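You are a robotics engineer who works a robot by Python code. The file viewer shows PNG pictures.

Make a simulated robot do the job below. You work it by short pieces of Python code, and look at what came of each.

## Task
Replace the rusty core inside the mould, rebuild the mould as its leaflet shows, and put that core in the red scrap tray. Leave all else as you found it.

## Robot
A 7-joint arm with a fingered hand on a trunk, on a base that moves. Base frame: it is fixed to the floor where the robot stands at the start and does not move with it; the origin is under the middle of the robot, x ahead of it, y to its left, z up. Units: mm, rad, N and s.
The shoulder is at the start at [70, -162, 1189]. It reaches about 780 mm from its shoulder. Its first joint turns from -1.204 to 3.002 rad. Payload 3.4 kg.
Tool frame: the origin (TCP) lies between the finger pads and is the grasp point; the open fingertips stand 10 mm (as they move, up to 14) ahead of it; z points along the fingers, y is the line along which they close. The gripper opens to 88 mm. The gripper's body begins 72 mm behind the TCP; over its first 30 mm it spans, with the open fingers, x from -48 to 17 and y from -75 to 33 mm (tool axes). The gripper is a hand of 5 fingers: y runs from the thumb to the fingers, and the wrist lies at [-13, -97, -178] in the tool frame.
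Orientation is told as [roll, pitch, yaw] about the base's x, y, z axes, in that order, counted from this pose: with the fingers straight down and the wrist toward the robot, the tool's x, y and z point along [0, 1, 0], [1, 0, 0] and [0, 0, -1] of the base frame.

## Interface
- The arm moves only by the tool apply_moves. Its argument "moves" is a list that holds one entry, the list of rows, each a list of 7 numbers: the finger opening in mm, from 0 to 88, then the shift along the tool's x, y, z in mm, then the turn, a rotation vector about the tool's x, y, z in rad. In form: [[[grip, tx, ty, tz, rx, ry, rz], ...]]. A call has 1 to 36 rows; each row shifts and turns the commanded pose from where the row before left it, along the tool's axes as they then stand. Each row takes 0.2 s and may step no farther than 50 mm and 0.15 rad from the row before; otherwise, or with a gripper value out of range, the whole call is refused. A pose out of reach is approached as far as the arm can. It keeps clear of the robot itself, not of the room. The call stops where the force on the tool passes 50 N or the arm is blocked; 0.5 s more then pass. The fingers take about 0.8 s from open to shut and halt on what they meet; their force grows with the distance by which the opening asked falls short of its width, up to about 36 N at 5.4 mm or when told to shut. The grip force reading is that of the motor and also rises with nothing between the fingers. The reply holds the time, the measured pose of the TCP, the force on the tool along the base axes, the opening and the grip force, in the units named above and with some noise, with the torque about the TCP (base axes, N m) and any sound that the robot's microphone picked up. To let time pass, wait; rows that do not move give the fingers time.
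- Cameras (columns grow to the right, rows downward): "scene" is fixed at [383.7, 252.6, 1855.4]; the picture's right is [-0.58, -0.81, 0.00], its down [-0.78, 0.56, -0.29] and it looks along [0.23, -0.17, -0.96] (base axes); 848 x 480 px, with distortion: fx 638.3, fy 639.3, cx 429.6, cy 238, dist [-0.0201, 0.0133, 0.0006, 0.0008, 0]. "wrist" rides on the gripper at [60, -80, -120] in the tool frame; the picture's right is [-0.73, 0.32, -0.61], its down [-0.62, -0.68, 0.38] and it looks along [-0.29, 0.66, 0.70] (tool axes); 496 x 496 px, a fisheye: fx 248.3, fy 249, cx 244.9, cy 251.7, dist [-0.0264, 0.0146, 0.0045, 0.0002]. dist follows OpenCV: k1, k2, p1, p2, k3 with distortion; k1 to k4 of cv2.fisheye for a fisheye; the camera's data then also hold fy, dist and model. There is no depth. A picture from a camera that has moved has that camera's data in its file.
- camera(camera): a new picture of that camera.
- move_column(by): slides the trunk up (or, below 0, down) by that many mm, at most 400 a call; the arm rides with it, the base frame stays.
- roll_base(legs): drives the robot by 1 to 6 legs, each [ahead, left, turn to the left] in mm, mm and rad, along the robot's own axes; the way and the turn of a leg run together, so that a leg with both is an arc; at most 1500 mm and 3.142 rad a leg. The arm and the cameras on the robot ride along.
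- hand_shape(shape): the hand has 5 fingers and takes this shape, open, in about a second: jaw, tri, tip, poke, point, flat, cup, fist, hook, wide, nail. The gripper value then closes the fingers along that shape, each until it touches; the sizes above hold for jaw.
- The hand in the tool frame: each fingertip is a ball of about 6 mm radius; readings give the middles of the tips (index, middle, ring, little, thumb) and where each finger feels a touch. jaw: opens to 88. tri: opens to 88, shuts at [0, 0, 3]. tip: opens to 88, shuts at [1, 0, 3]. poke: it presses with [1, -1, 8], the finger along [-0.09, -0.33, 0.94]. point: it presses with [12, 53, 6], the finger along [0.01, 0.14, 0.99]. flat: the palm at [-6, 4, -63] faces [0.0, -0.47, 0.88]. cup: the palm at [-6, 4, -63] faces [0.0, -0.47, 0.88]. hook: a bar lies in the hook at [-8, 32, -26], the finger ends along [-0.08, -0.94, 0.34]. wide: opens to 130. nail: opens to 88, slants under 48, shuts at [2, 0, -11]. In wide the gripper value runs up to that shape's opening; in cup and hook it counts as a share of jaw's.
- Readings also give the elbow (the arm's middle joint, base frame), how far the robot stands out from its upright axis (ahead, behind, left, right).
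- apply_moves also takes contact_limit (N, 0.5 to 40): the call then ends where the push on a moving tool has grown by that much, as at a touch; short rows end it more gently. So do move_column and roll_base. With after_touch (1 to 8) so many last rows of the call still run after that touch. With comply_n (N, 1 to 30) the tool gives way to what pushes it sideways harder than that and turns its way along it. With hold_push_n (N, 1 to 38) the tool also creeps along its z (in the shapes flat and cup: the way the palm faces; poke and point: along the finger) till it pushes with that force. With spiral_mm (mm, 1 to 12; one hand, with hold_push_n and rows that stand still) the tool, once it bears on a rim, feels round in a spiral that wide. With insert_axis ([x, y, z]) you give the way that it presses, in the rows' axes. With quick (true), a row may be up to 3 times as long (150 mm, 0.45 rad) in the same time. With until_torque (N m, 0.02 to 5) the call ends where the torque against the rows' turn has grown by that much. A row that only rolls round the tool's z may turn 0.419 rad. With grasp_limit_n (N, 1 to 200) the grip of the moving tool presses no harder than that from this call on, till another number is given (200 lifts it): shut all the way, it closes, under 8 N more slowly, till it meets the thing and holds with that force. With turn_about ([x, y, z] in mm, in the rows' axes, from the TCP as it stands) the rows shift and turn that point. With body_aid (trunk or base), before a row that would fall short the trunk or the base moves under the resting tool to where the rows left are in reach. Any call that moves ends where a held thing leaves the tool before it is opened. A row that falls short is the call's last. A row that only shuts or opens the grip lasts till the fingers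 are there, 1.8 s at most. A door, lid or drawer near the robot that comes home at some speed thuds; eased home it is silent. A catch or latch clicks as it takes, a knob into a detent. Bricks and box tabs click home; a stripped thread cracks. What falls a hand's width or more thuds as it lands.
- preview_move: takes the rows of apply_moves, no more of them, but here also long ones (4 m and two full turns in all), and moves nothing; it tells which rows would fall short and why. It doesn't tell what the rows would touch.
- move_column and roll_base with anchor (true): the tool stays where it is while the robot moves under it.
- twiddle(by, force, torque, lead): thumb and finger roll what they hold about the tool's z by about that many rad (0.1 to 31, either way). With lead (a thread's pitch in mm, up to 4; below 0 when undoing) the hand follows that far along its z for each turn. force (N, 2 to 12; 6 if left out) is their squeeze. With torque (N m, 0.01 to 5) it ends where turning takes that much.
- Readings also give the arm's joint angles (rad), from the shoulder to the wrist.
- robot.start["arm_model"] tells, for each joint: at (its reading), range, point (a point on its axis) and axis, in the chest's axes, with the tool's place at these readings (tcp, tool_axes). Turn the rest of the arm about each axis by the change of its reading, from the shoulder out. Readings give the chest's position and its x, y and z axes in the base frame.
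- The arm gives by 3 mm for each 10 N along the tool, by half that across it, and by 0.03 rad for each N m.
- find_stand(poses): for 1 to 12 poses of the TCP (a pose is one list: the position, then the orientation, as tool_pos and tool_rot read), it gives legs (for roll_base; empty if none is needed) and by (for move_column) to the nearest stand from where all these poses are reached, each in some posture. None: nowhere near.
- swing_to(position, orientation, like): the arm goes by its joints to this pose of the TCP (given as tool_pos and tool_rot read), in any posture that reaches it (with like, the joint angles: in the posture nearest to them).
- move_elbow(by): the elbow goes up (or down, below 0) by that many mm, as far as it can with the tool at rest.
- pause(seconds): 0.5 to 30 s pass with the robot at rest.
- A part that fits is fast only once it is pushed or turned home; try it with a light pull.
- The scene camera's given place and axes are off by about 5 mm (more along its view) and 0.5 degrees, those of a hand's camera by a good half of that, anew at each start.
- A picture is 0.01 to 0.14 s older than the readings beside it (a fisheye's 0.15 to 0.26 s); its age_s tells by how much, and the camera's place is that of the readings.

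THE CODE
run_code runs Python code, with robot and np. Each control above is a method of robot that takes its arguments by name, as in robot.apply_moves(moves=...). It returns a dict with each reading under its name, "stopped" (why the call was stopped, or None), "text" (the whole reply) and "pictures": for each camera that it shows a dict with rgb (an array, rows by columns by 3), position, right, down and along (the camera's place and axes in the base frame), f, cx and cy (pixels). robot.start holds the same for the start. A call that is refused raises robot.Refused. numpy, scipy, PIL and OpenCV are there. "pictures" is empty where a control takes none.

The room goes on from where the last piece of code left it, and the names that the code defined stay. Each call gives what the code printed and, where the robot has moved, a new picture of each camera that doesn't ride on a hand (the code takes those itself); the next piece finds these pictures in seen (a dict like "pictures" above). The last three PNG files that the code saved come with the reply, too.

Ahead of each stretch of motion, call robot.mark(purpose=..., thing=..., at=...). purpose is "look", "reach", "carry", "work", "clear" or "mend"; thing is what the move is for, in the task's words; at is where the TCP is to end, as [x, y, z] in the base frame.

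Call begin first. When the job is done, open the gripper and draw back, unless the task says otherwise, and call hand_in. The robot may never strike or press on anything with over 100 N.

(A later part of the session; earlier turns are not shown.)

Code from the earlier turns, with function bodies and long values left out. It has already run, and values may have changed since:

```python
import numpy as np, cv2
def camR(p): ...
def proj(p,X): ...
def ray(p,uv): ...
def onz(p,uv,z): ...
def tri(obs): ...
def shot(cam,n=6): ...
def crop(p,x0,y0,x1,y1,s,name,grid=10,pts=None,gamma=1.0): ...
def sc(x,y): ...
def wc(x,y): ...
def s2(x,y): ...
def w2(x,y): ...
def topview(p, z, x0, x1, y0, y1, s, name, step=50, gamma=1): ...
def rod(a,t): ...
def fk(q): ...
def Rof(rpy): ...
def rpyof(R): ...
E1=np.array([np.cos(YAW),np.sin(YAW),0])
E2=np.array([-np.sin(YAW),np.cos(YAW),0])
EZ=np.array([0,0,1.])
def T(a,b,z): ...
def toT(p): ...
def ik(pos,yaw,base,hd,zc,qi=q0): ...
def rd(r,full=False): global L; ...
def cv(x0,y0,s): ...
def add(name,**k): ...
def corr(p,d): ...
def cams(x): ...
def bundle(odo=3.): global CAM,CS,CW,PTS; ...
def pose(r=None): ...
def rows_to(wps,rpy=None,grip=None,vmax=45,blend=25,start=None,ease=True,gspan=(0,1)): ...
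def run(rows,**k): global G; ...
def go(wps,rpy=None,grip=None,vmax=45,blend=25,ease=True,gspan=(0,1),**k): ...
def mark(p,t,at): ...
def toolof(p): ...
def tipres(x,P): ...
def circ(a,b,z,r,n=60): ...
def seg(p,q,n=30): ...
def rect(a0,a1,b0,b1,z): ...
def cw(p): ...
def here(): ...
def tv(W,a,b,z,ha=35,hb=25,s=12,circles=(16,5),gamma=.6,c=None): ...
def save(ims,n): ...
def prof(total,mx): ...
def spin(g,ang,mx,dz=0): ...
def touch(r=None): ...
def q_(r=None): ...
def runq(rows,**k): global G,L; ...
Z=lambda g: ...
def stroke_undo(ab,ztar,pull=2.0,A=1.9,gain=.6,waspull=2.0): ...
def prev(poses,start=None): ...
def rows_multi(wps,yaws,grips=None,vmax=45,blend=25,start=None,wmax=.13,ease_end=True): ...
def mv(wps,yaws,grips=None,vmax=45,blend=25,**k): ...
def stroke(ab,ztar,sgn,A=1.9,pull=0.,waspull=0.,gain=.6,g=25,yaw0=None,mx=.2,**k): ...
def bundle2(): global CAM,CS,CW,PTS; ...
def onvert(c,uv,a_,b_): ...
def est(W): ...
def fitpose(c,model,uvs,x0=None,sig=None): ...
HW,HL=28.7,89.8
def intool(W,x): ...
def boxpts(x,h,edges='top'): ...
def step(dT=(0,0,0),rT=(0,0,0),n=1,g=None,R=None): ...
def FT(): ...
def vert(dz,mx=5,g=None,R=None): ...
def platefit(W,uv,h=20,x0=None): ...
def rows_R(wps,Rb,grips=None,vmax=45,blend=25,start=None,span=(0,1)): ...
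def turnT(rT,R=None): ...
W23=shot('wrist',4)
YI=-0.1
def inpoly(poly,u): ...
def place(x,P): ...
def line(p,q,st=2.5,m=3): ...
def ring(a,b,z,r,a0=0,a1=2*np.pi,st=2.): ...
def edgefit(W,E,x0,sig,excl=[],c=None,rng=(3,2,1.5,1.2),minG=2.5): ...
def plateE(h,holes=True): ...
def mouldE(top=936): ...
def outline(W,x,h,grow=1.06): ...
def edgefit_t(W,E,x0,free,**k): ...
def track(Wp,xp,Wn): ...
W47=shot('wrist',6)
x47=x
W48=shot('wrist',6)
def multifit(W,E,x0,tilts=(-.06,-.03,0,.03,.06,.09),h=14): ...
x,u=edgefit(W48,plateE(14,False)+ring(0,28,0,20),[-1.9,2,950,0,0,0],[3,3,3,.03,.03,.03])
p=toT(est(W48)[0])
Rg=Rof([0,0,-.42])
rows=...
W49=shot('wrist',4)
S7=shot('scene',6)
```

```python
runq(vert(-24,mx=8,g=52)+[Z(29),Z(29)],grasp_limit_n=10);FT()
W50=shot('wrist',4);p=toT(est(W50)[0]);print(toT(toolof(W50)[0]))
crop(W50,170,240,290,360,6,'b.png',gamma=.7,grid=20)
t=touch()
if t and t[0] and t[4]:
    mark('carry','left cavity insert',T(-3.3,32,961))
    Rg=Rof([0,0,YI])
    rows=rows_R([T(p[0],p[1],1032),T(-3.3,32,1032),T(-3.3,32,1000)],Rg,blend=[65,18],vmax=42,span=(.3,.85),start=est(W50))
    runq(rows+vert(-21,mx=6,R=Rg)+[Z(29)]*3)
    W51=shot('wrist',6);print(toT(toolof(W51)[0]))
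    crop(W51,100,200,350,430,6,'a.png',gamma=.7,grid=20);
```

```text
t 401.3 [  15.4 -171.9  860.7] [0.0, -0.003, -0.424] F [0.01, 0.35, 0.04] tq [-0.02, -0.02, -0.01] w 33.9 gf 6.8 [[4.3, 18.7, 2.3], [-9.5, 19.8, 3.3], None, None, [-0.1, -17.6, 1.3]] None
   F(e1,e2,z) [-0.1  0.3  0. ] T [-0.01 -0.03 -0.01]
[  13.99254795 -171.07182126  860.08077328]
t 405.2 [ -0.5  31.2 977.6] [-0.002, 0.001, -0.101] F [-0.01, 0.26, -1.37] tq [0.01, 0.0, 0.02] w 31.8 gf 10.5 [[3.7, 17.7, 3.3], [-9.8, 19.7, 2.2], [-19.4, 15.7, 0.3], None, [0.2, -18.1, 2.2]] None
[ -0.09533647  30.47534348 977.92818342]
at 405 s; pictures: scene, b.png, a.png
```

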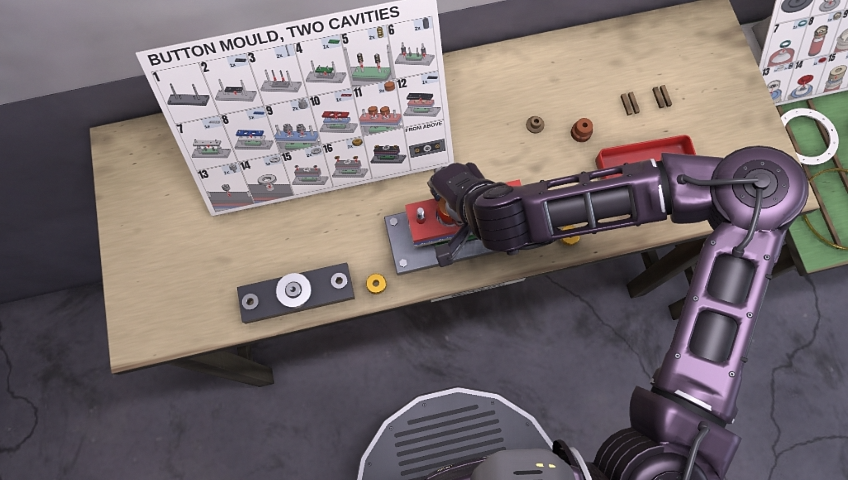

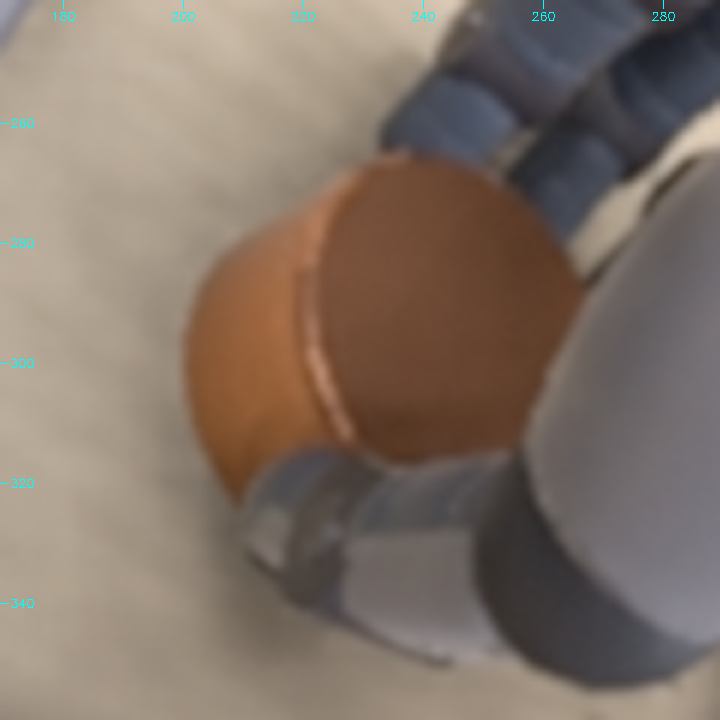

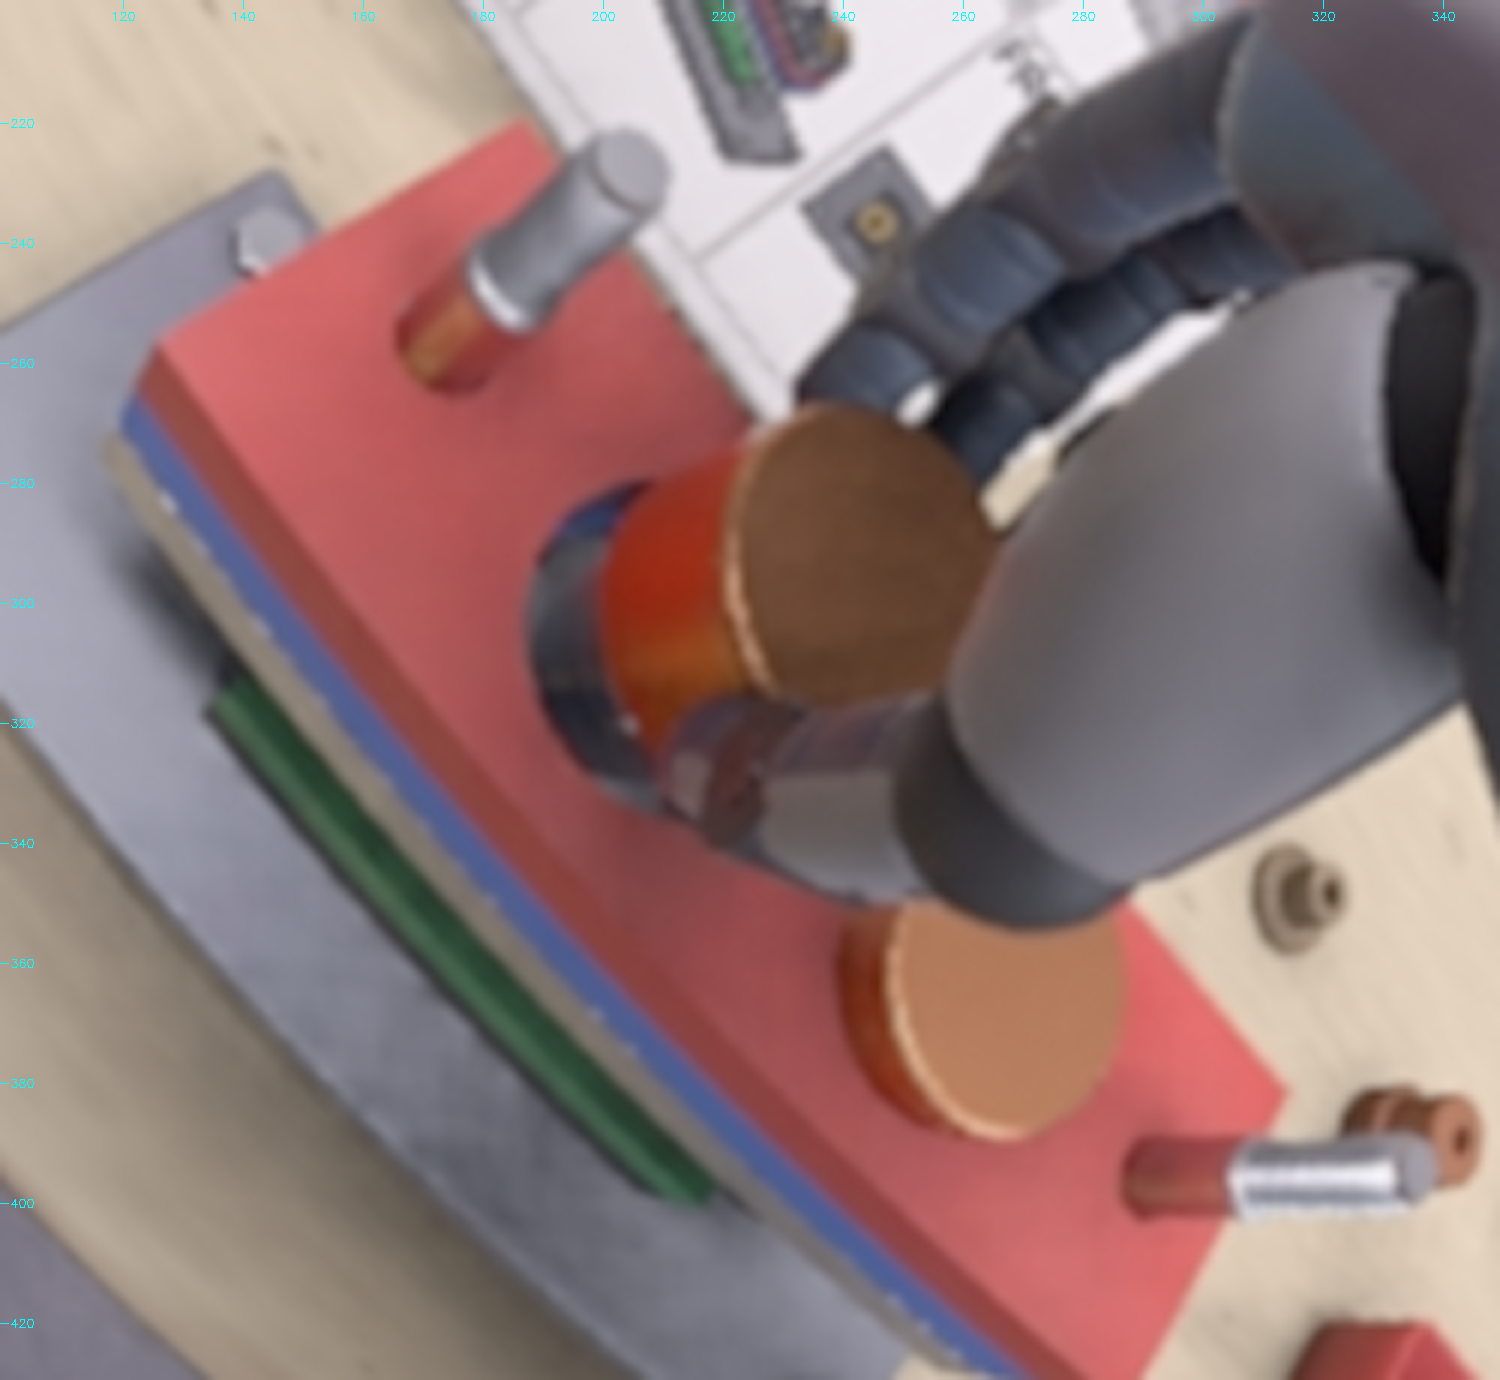

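```python
x,pts=edgefit(W51,plateE(14,False)+ring(0,28,0,20),[-1.9,2.3,950,0,0,0],[2,2,.3,.003,.003,.01])
crop(W51,100,100,400,400,3,'a.png',grid=20,pts=pts,gamma=.7)
print(toT(est(W51)[0]),toT(toolof(W51)[0]),toT(pose()[0]))
```

```text
fit [ -0.971   1.529 950.955  -0.001  -0.009  -0.   ] sd [0.058 0.053 0.123 0.002 0.002 0.001] n 226 rms 0.19
[ -0.28896401  30.83428279 977.76409171] [ -0.09533647  30.47534348 977.92818342] [ -0.48259155  31.19322211 977.6       ]
at 405 s; pictures: a.png
```

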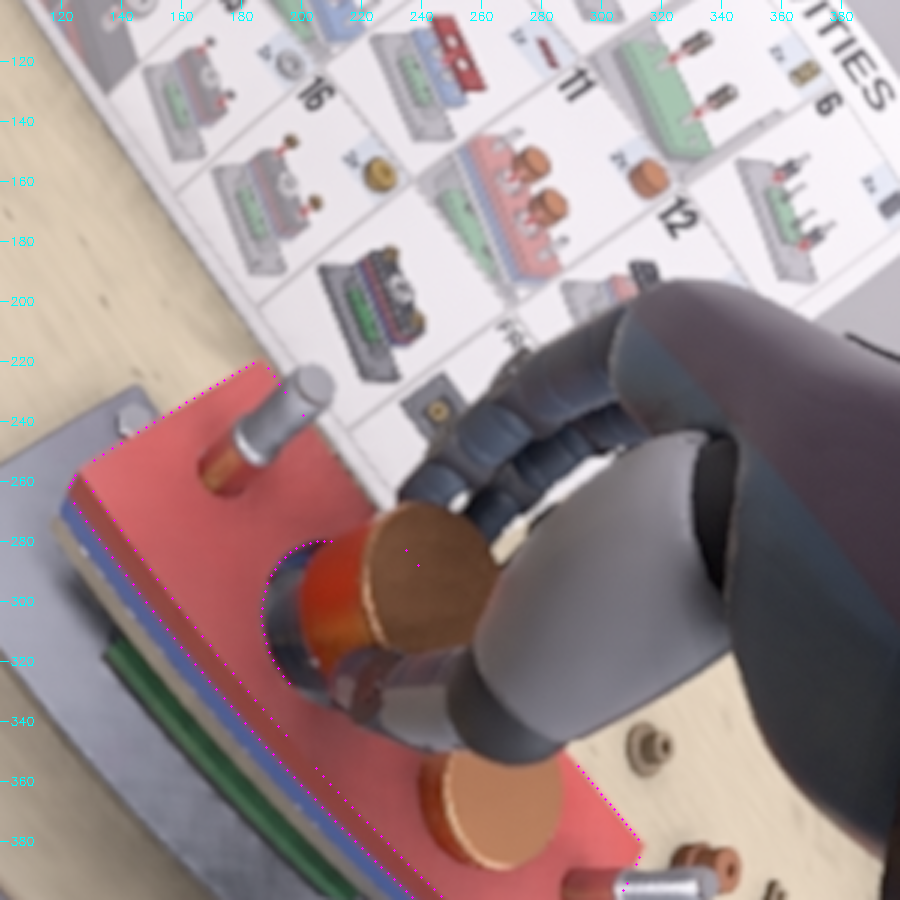

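```python
xr,pts=edgefit(W51,plateE(14,False)+ring(0,28,0,20,a0=.7,a1=3.3),[-1.9,2.3,950,0,0,0],[2,2,.01,.003,.003,.01])
print('hole',toT(place(xr,np.array([[0,28,0.]]))[0]))
ims=[tv(W51,0.7,28.3,z,ha=28,hb=28,s=8,circles=(19.25,)) for z in (982.4,959.5)]+[tv(W51,-1.9,30.3,950,ha=28,hb=28,s=8,circles=(20,))]
save(ims,'a.png')
crop(W51,170,250,290,370,7,'b.png',grid=10,pts=proj(cw(W51),np.array(circ(0.7,28.3,982.4,19.25)+circ(0.7,28.3,959.5,19.25)+circ(-1.9,30.3,950,20))),gamma=.7);
```

```text
fit [ -0.574   1.683 950.005  -0.01   -0.01   -0.004] sd [0.025 0.066 0.012 0.002 0.002 0.001] n 223 rms 0.28
hole [ -0.46116641  29.68185512 949.73199402]
at 405 s; pictures: a.png, b.png
```

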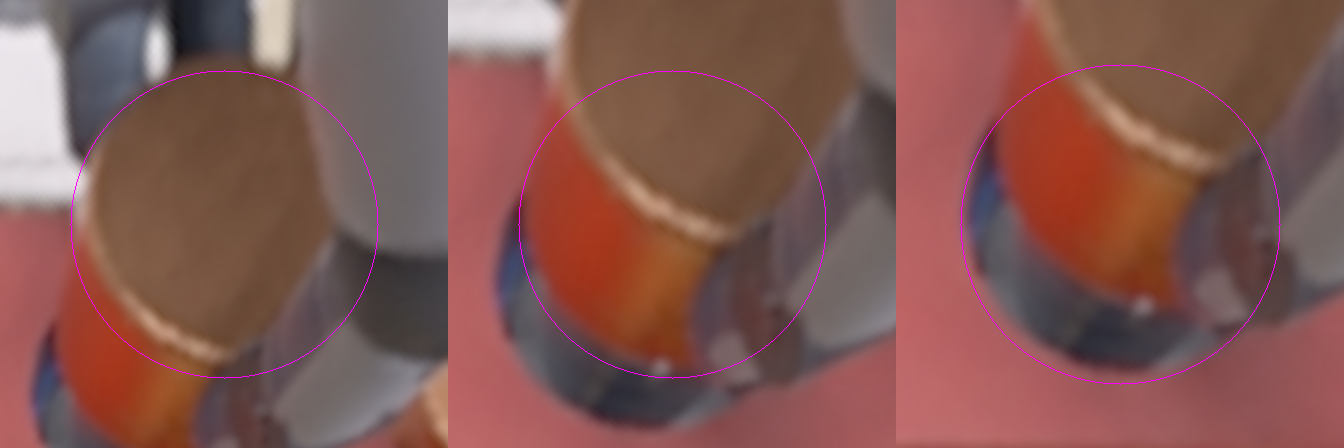

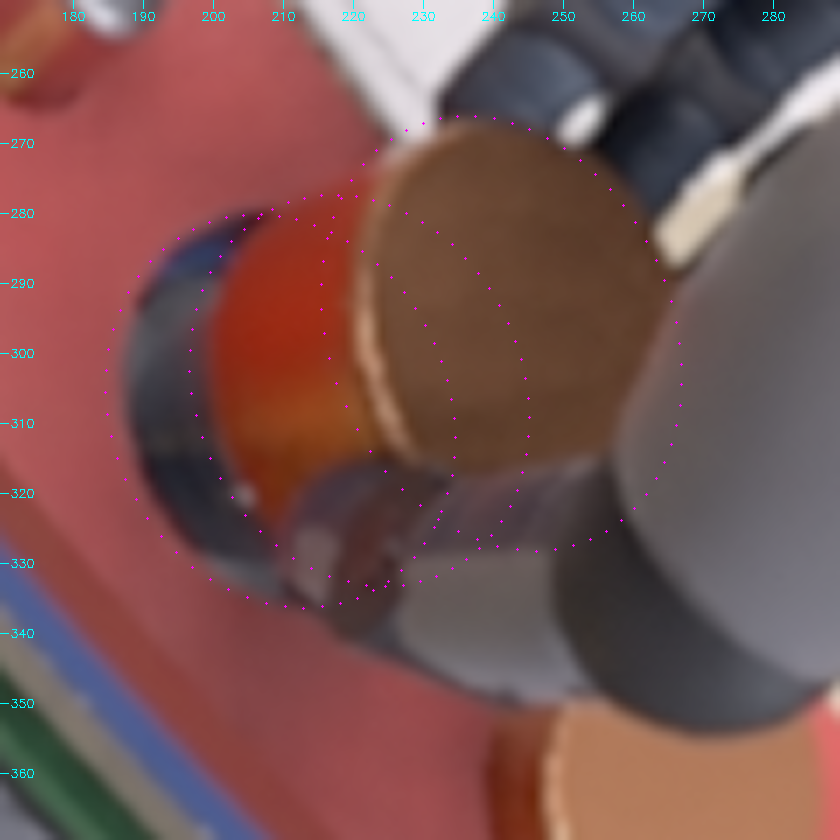

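```python
mark('carry','left insert',T(-2.3,32.8,960.5))
R=pose()[1]
rows=step((-1.0,1.0,-1),R=R)+step((-1.0,1.0,-1.5),R=R)+vert(-16,2.5,R=R)
rd(runq(rows,contact_limit=3.5));FT();print(touch())
W52=shot('wrist',5)
crop(W52,100,180,340,420,4,'a.png',grid=20,gamma=.7);
```

```text
t 407.7 [ -3.2  32.5 960.9] [-0.002, 0.001, -0.101] F [-0.9, -0.6, -1.2] tq [0.01, 0.0, 0.02] w 31.8 gf 10.2 [[4.4, 18.0, 3.0], [-8.4, 20.3, 2.1], [-20.3, 13.6, 0.2], None, [0.0, -17.9, 2.3]] None
t 407.7 T [ -3.2  32.5 960.9] rot [-0.002, 0.001, -0.101] F [-0.9, -0.6, -1.2] tq [0.01, 0.0, 0.02] w 31.8 gf 10.2 stop None
    ['touch: [[4.4, 18.0, 3.0], [-8.4, 20.3, 2.1], [-20.3, 13.6, 0.2], -, [0.0, -17.9, 2.3]]', "joints allow a turn about the tool's z of: [2.269, -0.698]"]
   F(e1,e2,z) [-0.6 -0.9 -1.2] T [0.01 0.   0.02]
[[4.4, 18.0, 3.0], [-8.4, 20.3, 2.1], [-20.3, 13.6, 0.2], None, [0.0, -17.9, 2.3]]
at 408 s; pictures: scene, a.png
```

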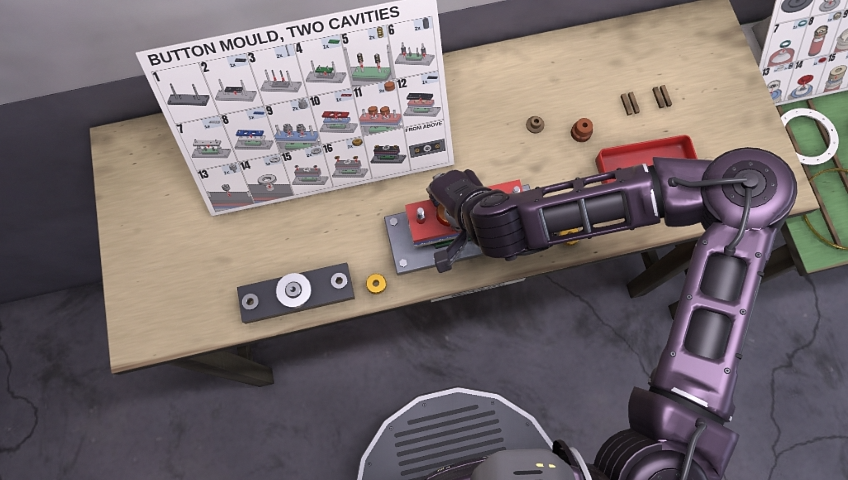

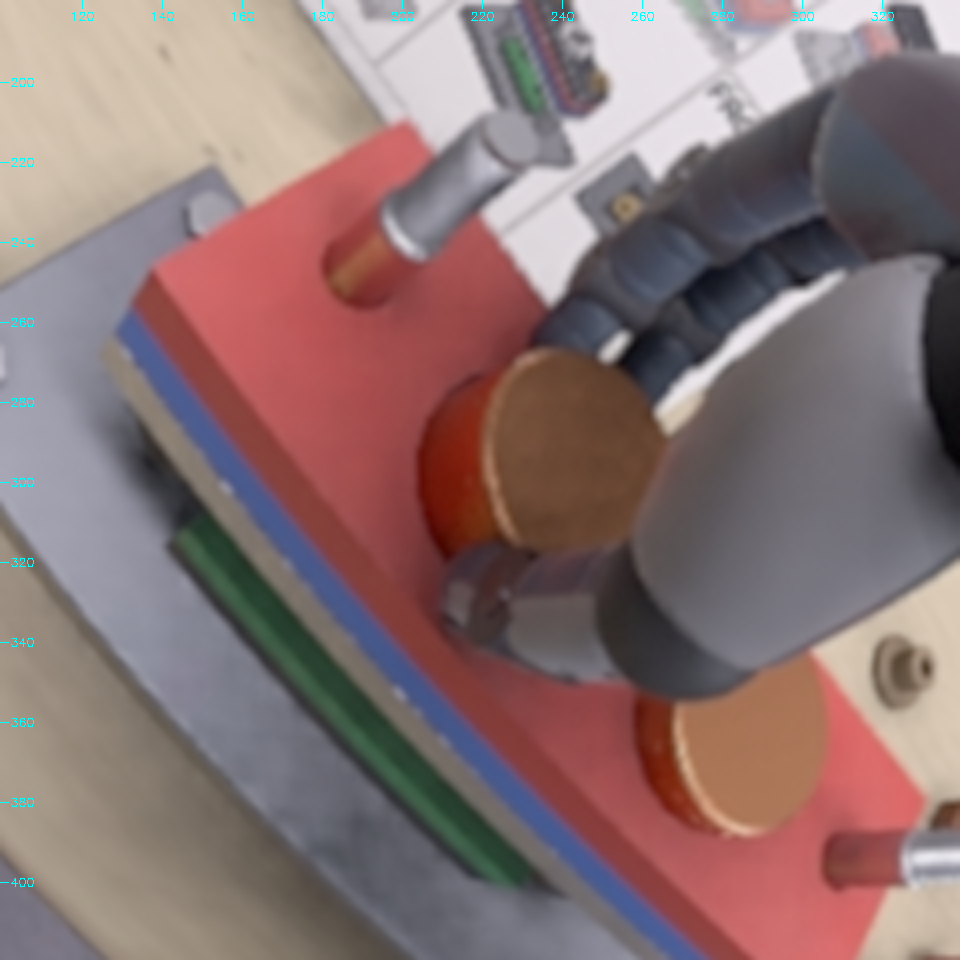

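```python
R=pose()[1]
mark('carry','left insert',T(-3,32.5,959))
rd(runq(vert(-2.5,1.3,R=R),contact_limit=3));FT()
mark('clear','left insert',T(-3,32.5,1025))
rd(runq([Z(36),Z(44),Z(52)]+vert(14,8,g=52,R=R)+[Z(52)]));FT()
W53=shot('wrist',5)
crop(W53,100,180,340,420,4,'a.png',grid=20,gamma=.7,pts=proj(cw(W53),np.array(circ(-1,29.5,959.5,19.25,30)+circ(-1,-26.5,959.5,19.25,30))));
```

```text
t 408.4 [ -3.7  32.4 959.1] [-0.002, 0.001, -0.099] F [-0.1, 1.3, -1.3] tq [0.0, 0.01, -0.03] w 31.8 gf 9.8 [[4.1, 17.5, 2.2], [-9.3, 20.6, 2.6], [-19.2, 14.1, 1.7], None, [0.1, -17.9, 2.1]] None
t 408.4 T [ -3.7  32.4 959.1] rot [-0.002, 0.001, -0.099] F [-0.1, 1.3, -1.3] tq [0.0, 0.01, -0.03] w 31.8 gf 9.8 stop None
    ['touch: [[4.1, 17.5, 2.2], [-9.3, 20.6, 2.6], [-19.2, 14.1, 1.7], -, [0.1, -17.9, 2.1]]', "joints allow a turn about the tool's z of: [2.269, -0.698]"]
   F(e1,e2,z) [-0.6  1.2 -1.3] T [-0.    0.01 -0.03]
t 410.7 [ -4.3  32.6 972.8] [-0.002, 0.001, -0.101] F [-0.5, -0.1, 0.2] tq [0.02, 0.02, -0.02] w 52.3 gf 0.0 None None
t 410.7 T [ -4.3  32.6 972.8] rot [-0.002, 0.001, -0.101] F [-0.5, -0.1, 0.2] tq [0.02, 0.02, -0.02] w 52.3 gf 0.0 stop None
    ["joints allow a turn about the tool's z of: [2.094, -0.698]"]
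   F(e1,e2,z) [-0.4 -0.3  0.2] T [ 0.01  0.03 -0.02]
at 411 s; pictures: scene, a.png
```

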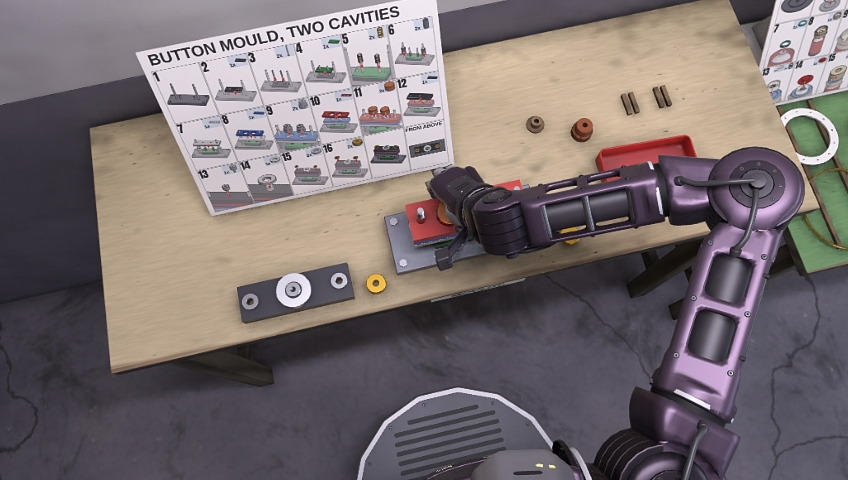

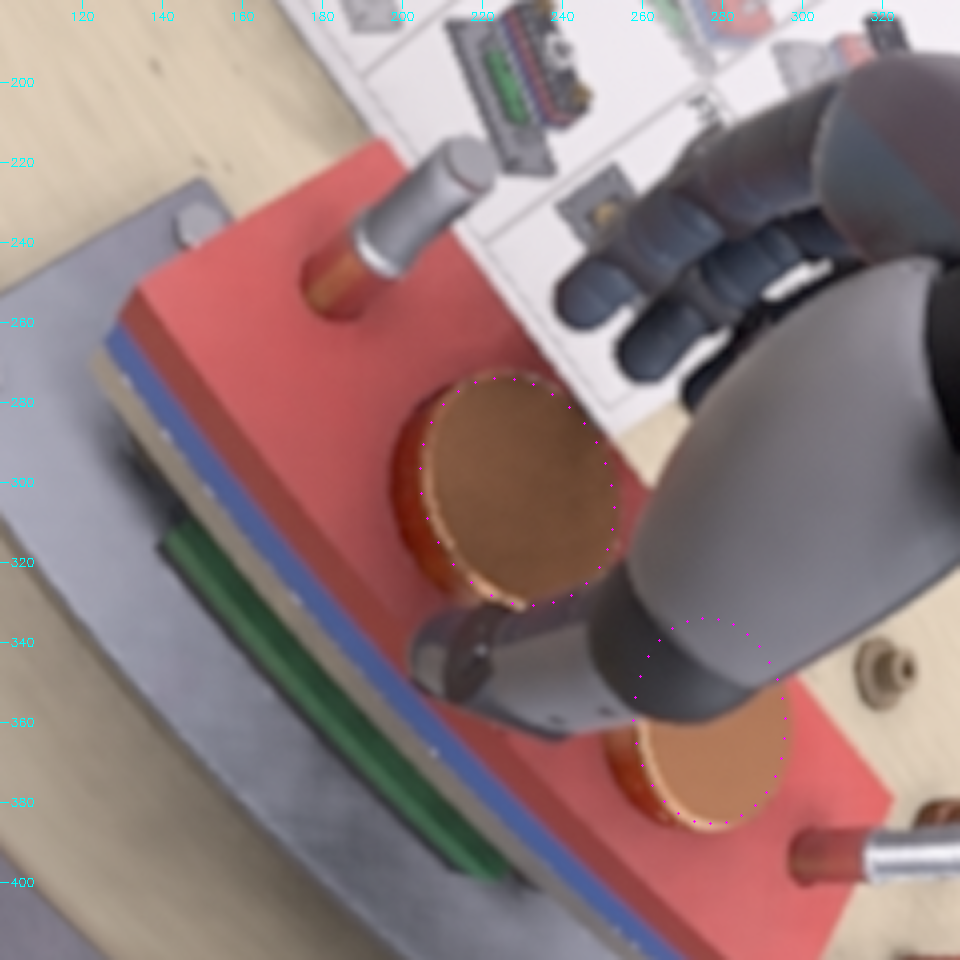

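```python
mark('reach','top plate',T(-44.5,292.3,854))
rows=rows_R([T(-4,33,1022),T(-25,150,1022),T(-44.5,292.3,960),T(-44.5,292.3,885)],Rof([0,0,-.39]),grips=[56,70,80,80],vmax=45,blend=30,span=(.15,.8))
rd(runq(rows+[Z(80),Z(80)]));FT()
W54=shot('wrist',5)
x,pts=edgefit(W54,plateE(20,False),[-44.5,291.8,861.8,0,0,0],[3,3,.5,.003,.003,.03],rng=(5,3,2,1.5,1.2))
print(intool(W54,x),toT(est(W54)[0]))
crop(W54,60,140,400,460,3,'a.png',grid=20,gamma=.6,pts=pts);
```

```text
t 413.9 [-44.1 293.9 884.8] [0.003, 0.001, -0.391] F [0.01, -0.01, 0.03] tq [0.0, 0.03, -0.02] w 79.6 gf 0.0 None None
t 413.9 T [-44.1 293.9 884.8] rot [0.003, 0.001, -0.391] F [0.8, -0.6, -0.7] tq [0.0, 0.03, -0.02] w 79.6 gf 0.0 stop None
    ['mean force: [0.01, -0.01, 0.03]', "joints allow a turn about the tool's z of: [0.175, -1.222]"]
   F(e1,e2,z) [ 0. -0.  0.] T [-0.01  0.03 -0.02]
fit [-44.311 290.678 862.104  -0.006  -0.013  -0.006] sd [0.048 0.074 0.107 0.002 0.002 0.001] n 192 rms 0.25
[-4.07  0.78 21.9 ] [-44.64205657 294.27761832 884.41197905]
at 414 s; pictures: scene, a.png
```

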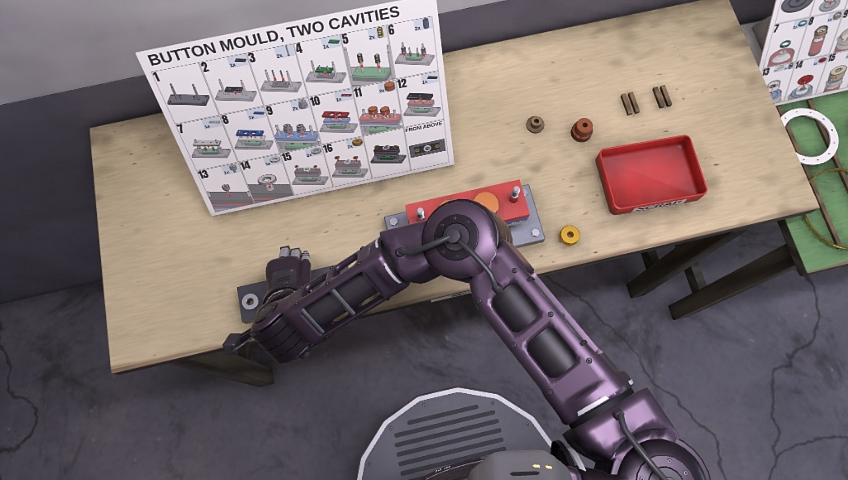

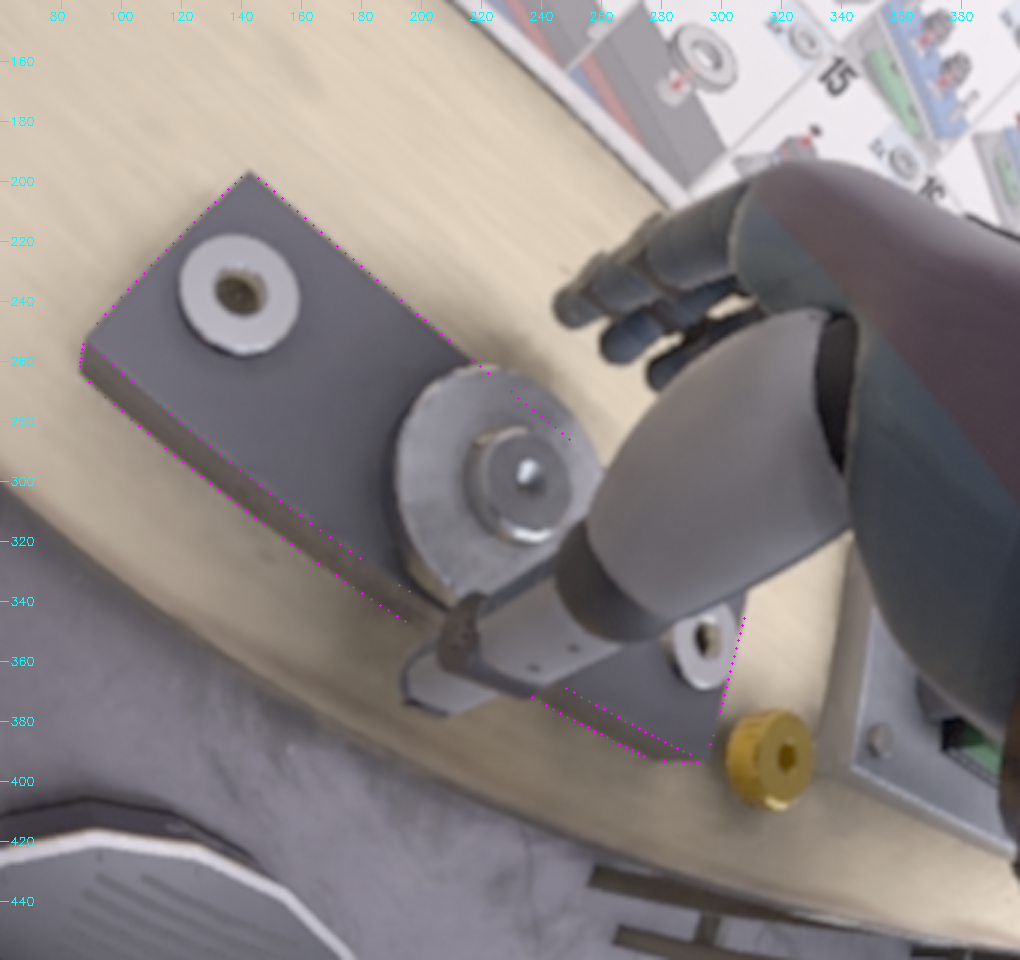

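```python
xTP=x
hl=toT(place(x,np.array([[0,72.3,0.]]))[0]);hr=toT(place(x,np.array([[0,-72.3,0.]]))[0]);print(hl,hr)
ims=[tv(W54,h[0],h[1],h[2]+2.5,ha=20,hb=20,s=14,circles=(5,6.6,13)) for h in (hl,hr)]
save(ims,'a.png')
Sx=shot('scene',6)
```

```text
[-43.85055339 362.97566618 861.66237119] [-44.77122354 218.38130005 862.54648147]
at 414 s; pictures: a.png
```

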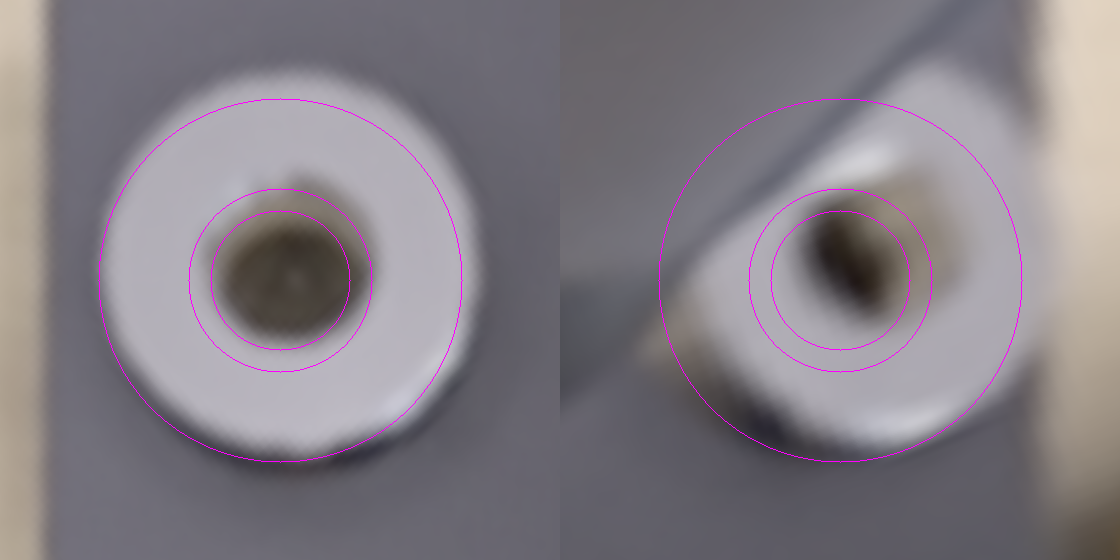

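```python
p0,R0e=est(W54)
pc=toT(toolof(W54)[0]);print(pc)
d=np.array([0.5,-3.6,854.0-884.6])
mark('reach','top plate',T(-44.3,290.8,854))
Rb=Rof([0,0,-.391])
rows=rows_R([p0+E1*d[0]+E2*d[1]+EZ*(-14),p0+E1*d[0]+E2*d[1]+EZ*d[2]],Rb,grips=[76,72],vmax=9,blend=6,start=(p0,R0e))
rd(runq(rows+[Z(72),Z(72)]));FT()
W55=shot('wrist',5)
x,pts=edgefit(W55,plateE(20,False),xTP,[3,3,.5,.003,.003,.03])
print(intool(W55,x),toT(est(W55)[0]))
crop(W55,60,140,400,460,3,'a.png',grid=20,gamma=.6,pts=pts);
```

```text
[-45.16431671 294.64497217 884.0239581 ]
t 415.8 [-42.5 289.7 854.5] [-0.003, 0.002, -0.39] F [-0.17, 0.1, 0.28] tq [-0.02, 0.02, 0.0] w 72.2 gf 0.0 None None
t 415.8 T [-42.5 289.7 854.5] rot [-0.003, 0.002, -0.39] F [-0.4, 0.4, -0.8] tq [-0.02, 0.02, 0.0] w 72.2 gf 0.0 stop None
    ['mean force: [-0.17, 0.1, 0.28]', "joints allow a turn about the tool's z of: [0.175, -1.222]"]
   F(e1,e2,z) [-0.2  0.   0.3] T [-0.03  0.01  0.  ]
fit [-43.25  291.29  861.125  -0.009  -0.014  -0.006] sd [0.044 0.073 0.082 0.001 0.002 0.001] n 179 rms 0.21
[ 2.38 -0.44 -7.95] [-42.64304711 289.29455256 853.84185562]
at 416 s; pictures: scene, a.png
```

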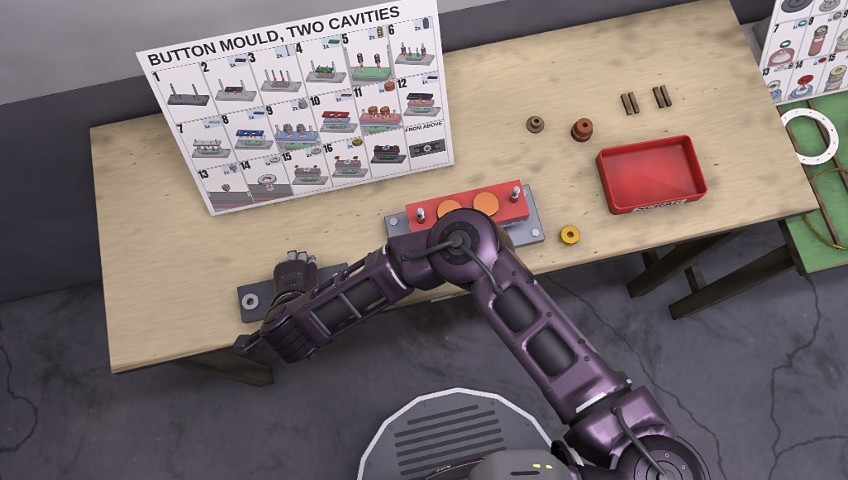

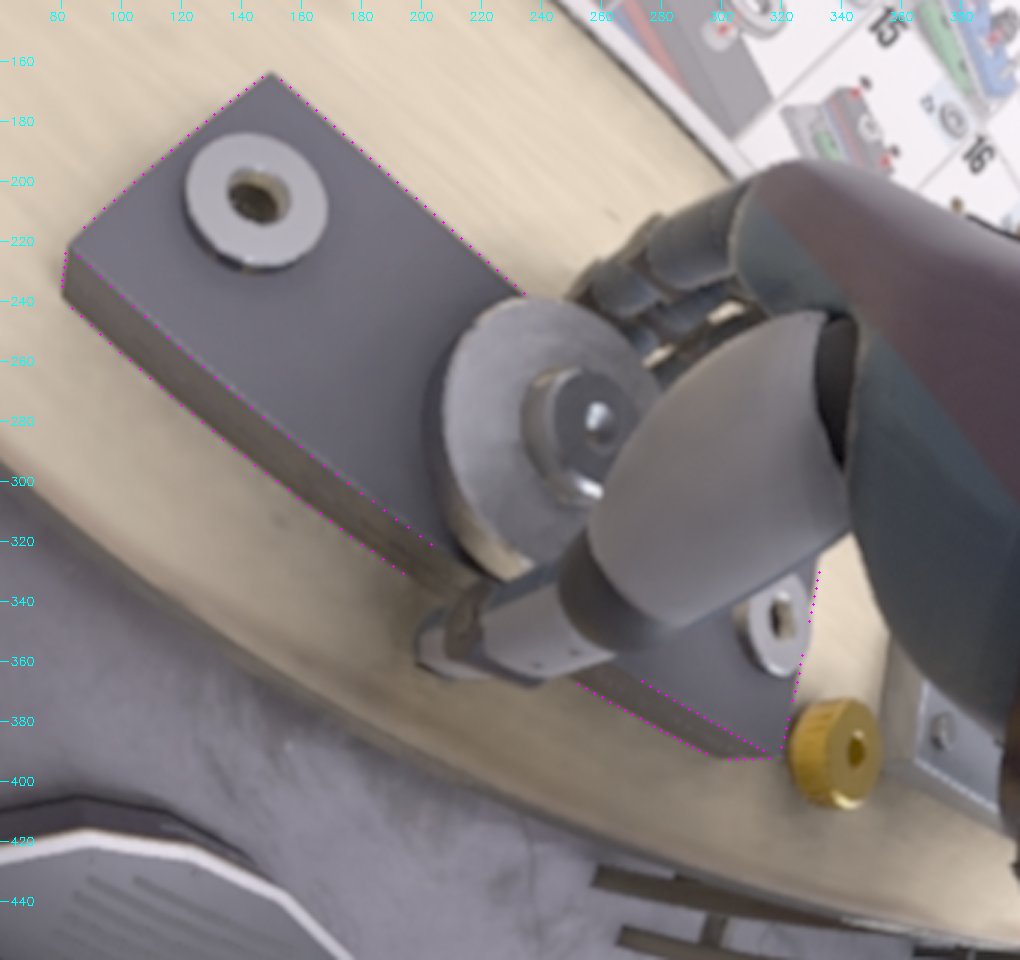

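```python
R=pose()[1]
rows=step((-.2,1.4,-.2),g=68,R=R)+step((-.2,1.4,-.2),g=64,R=R)+[Z(64)]
rd(runq(rows));FT()
W56=shot('wrist',5)
x,pts=edgefit(W56,plateE(20,False),xTP,[3,3,.5,.003,.003,.03])
print(intool(W56,x),toT(est(W56)[0]))
```

```text
t 416.9 [-43.3 290.4 853.6] [-0.003, 0.002, -0.39] F [-0.5, 0.6, 0.4] tq [0.0, 0.01, -0.01] w 61.9 gf 0.1 None None
t 416.9 T [-43.3 290.4 853.6] rot [-0.003, 0.002, -0.39] F [-0.5, 0.6, 0.4] tq [0.0, 0.01, -0.01] w 61.9 gf 0.1 stop None
    ["joints allow a turn about the tool's z of: [0.175, -1.222]"]
   F(e1,e2,z) [-0.7  0.4  0.4] T [-0.    0.01 -0.01]
fit [-44.154 291.296 861.76   -0.009  -0.014  -0.006] sd [0.044 0.071 0.082 0.001 0.002 0.001] n 176 rms 0.2
[ 0.24  0.12 -8.18] [-43.79387461 290.68603391 853.58888272]
at 417 s; pictures: scene
```

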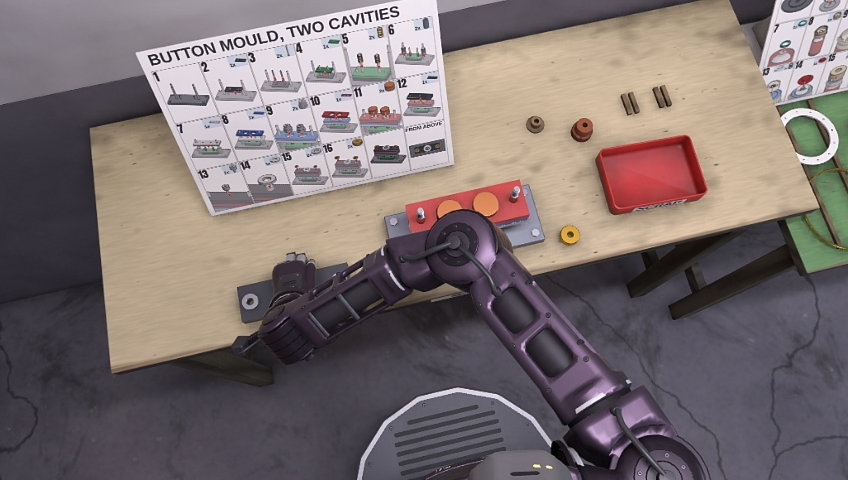

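```python
R=pose()[1]
rd(runq(step((0,.6,0),g=57,R=R)+[Z(52),Z(0),Z(0)],grasp_limit_n=200));FT()
mark('carry','top plate',T(-1.9,2.8,1012))
rd(runq(vert(22,5,g=0,R=R)+[Z(0),Z(0)]));FT()
W57=shot('wrist',5)
x57,pts=multifit(W57,plateE(20,False),track(W56,x,W57),tilts=(-.04,-.02,0,.02,.04),h=20)
crop(W57,60,140,400,460,3,'a.png',grid=20,gamma=.6,pts=pts);
```

```text
t 418.5 [-43.2 290.4 853.1] [-0.005, 0.003, -0.386] F [-0.79, 0.57, 0.14] tq [-0.08, 0.03, 0.08] w 36.7 gf 36.4 [[3.3, 32.0, 3.4], [-10.0, 31.9, 7.4], [-22.8, 31.3, -0.2], [-36.6, 29.1, -5.7], [-0.2, -26.1, 3.0]] None
t 418.5 T [-43.2 290.4 853.1] rot [-0.005, 0.003, -0.386] F [1.2, 0.0, 0.0] tq [-0.08, 0.03, 0.08] w 36.7 gf 36.4 stop None
    ['mean force: [-0.79, 0.57, 0.14]', 'touch: [[3.3, 32.0, 3.4], [-10.0, 31.9, 7.4], [-22.8, 31.3, -0.2], [-36.6, 29.1, -5.7], [-0.2, -26.1, 3.0]]', "joints allow a turn about the tool's z of: [0.175, -1.222]"]
   F(e1,e2,z) [-0.9  0.2  0.1] T [-0.09 -0.    0.08]
t 420.5 [-42.5 293.1 873.2] [-0.006, 0.005, -0.388] F [0.28, -0.01, -7.29] tq [-0.03, -0.02, 0.01] w 33.5 gf 36.6 [[2.6, 30.0, 3.8], [-9.6, 30.2, 3.5], [-22.4, 27.8, -0.3], None, [2.3, -28.2, 2.9]] None
t 420.5 T [-42.5 293.1 873.2] rot [-0.006, 0.005, -0.388] F [0.6, -0.4, -6.3] tq [-0.03, -0.02, 0.01] w 33.5 gf 36.6 stop None
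    ['mean force: [0.28, -0.01, -7.29]', 'touch: [[2.6, 30.0, 3.8], [-9.6, 30.2, 3.5], [-22.4, 27.8, -0.3], -, [2.3, -28.2, 2.9]]', "joints allow a turn about the tool's z of: [0.175, -1.222]"]
   F(e1,e2,z) [ 0.3  0.1 -7.3] T [-0.02 -0.03  0.01]
fit [-39.72  297.556 873.239  -0.069   0.058  -0.019] sd [0.176 0.42  0.382 0.008 0.005 0.004] n 81 rms 0.55 in tool [ 6.17  4.01 -0.69]
   hole bottom [-39.7 368.  848.3]
   hole bottom [-42.1 224.4 858.3]
at 421 s; pictures: scene, a.png
```

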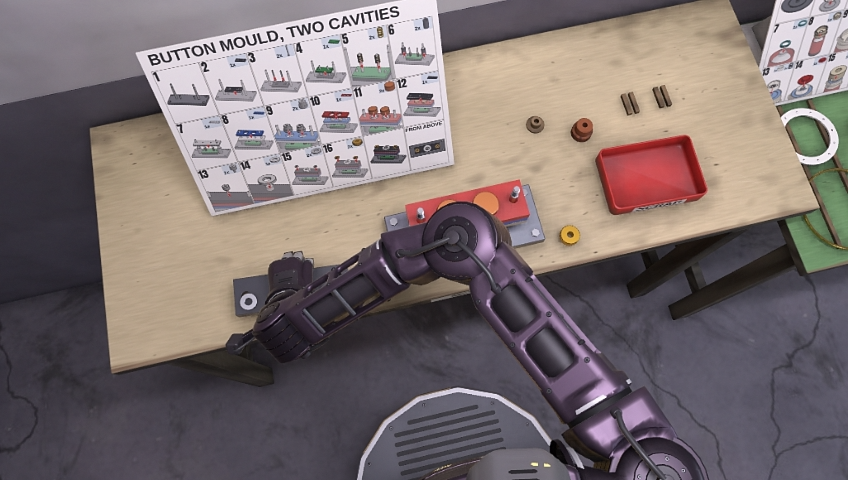

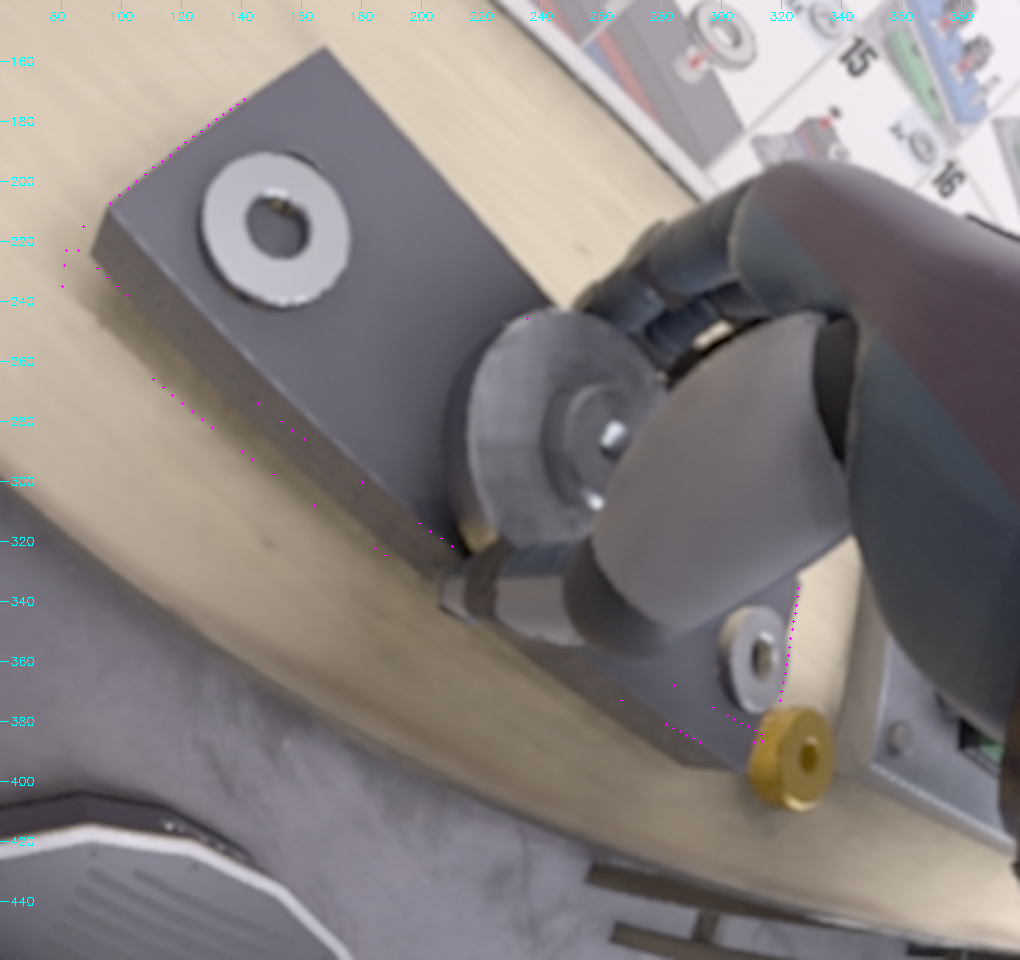

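```python
print(L['text'])
x0=platefit(W57,dict(BL=(167.5,154.8),FL=(96,207.5),FLb=(89.5,223.5),FRb=(287,395)),h=20)
x57,pts=edgefit(W57,plateE(20,False),x0,[3,3,3,.05,.05,.05],rng=(3,2,1.5,1.2))
print(intool(W57,x57))
crop(W57,60,140,400,460,3,'a.png',grid=20,gamma=.6,pts=pts);
S58=shot('scene',6);crop(S58,215,230,400,350,5,'b.png',grid=20,gamma=.7);
```

```text
time_s: 420.5
tool_pos: [682.4, 309.5, 873.2]
tool_rot: [-0.006, 0.005, -0.388]
contact_force: [0.6, -0.4, -6.3]
mean force: [0.28, -0.01, -7.29]
torque: [-0.03, -0.02, 0.01]
width: 33.5
gripper_force: 36.6
shape: jaw
fingertips: [[2.6, 28.1, 2.8], [-10.5, 29.9, 3.1], [-22.4, 32.1, 0.4], [-35.6, 23.7, -9.9], [0.6, -27.6, 2.8]]
touch: [[2.6, 30.0, 3.8], [-9.6, 30.2, 3.5], [-22.4, 27.8, -0.3], -, [2.3, -28.2, 2.9]]
joint angles: [1.489, -0.279, -1.976, 1.513, -2.264, 1.405, -1.155]
elbow: [523.1, 103.1, 1154.3]
joints allow a turn about the tool's z of: [0.175, -1.222]
trunk travel left (down, up): [-675.0, 265.0]
robot x, y, heading: [212.9, 289.0, -0.4]
stands out: [480.0, 261.0, 280.0, 261.0]
chest position: [214.3, 288.4, 1186.9]
chest axes: [[0.9206, -0.3904, -0.0015], [0.3904, 0.9206, -0.0002], [0.0014, -0.0004, 1.0]]
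plate [-42.382 290.235 879.937   0.099  -0.015  -0.055] [0.256 0.22  0.327 0.006 0.007 0.004] [[0.2, 0.2], [0.1, -0.6], [-0.3, 0.6], [-0.0, -0.1]] in tool [-1.16  1.28 -7.34]
fit [-43.028 290.377 880.001   0.091  -0.052  -0.061] sd [0.053 0.065 0.086 0.002 0.002 0.001] n 175 rms 0.2
[-1.02  0.63 -7.4 ]
at 421 s; pictures: a.png, b.png
```

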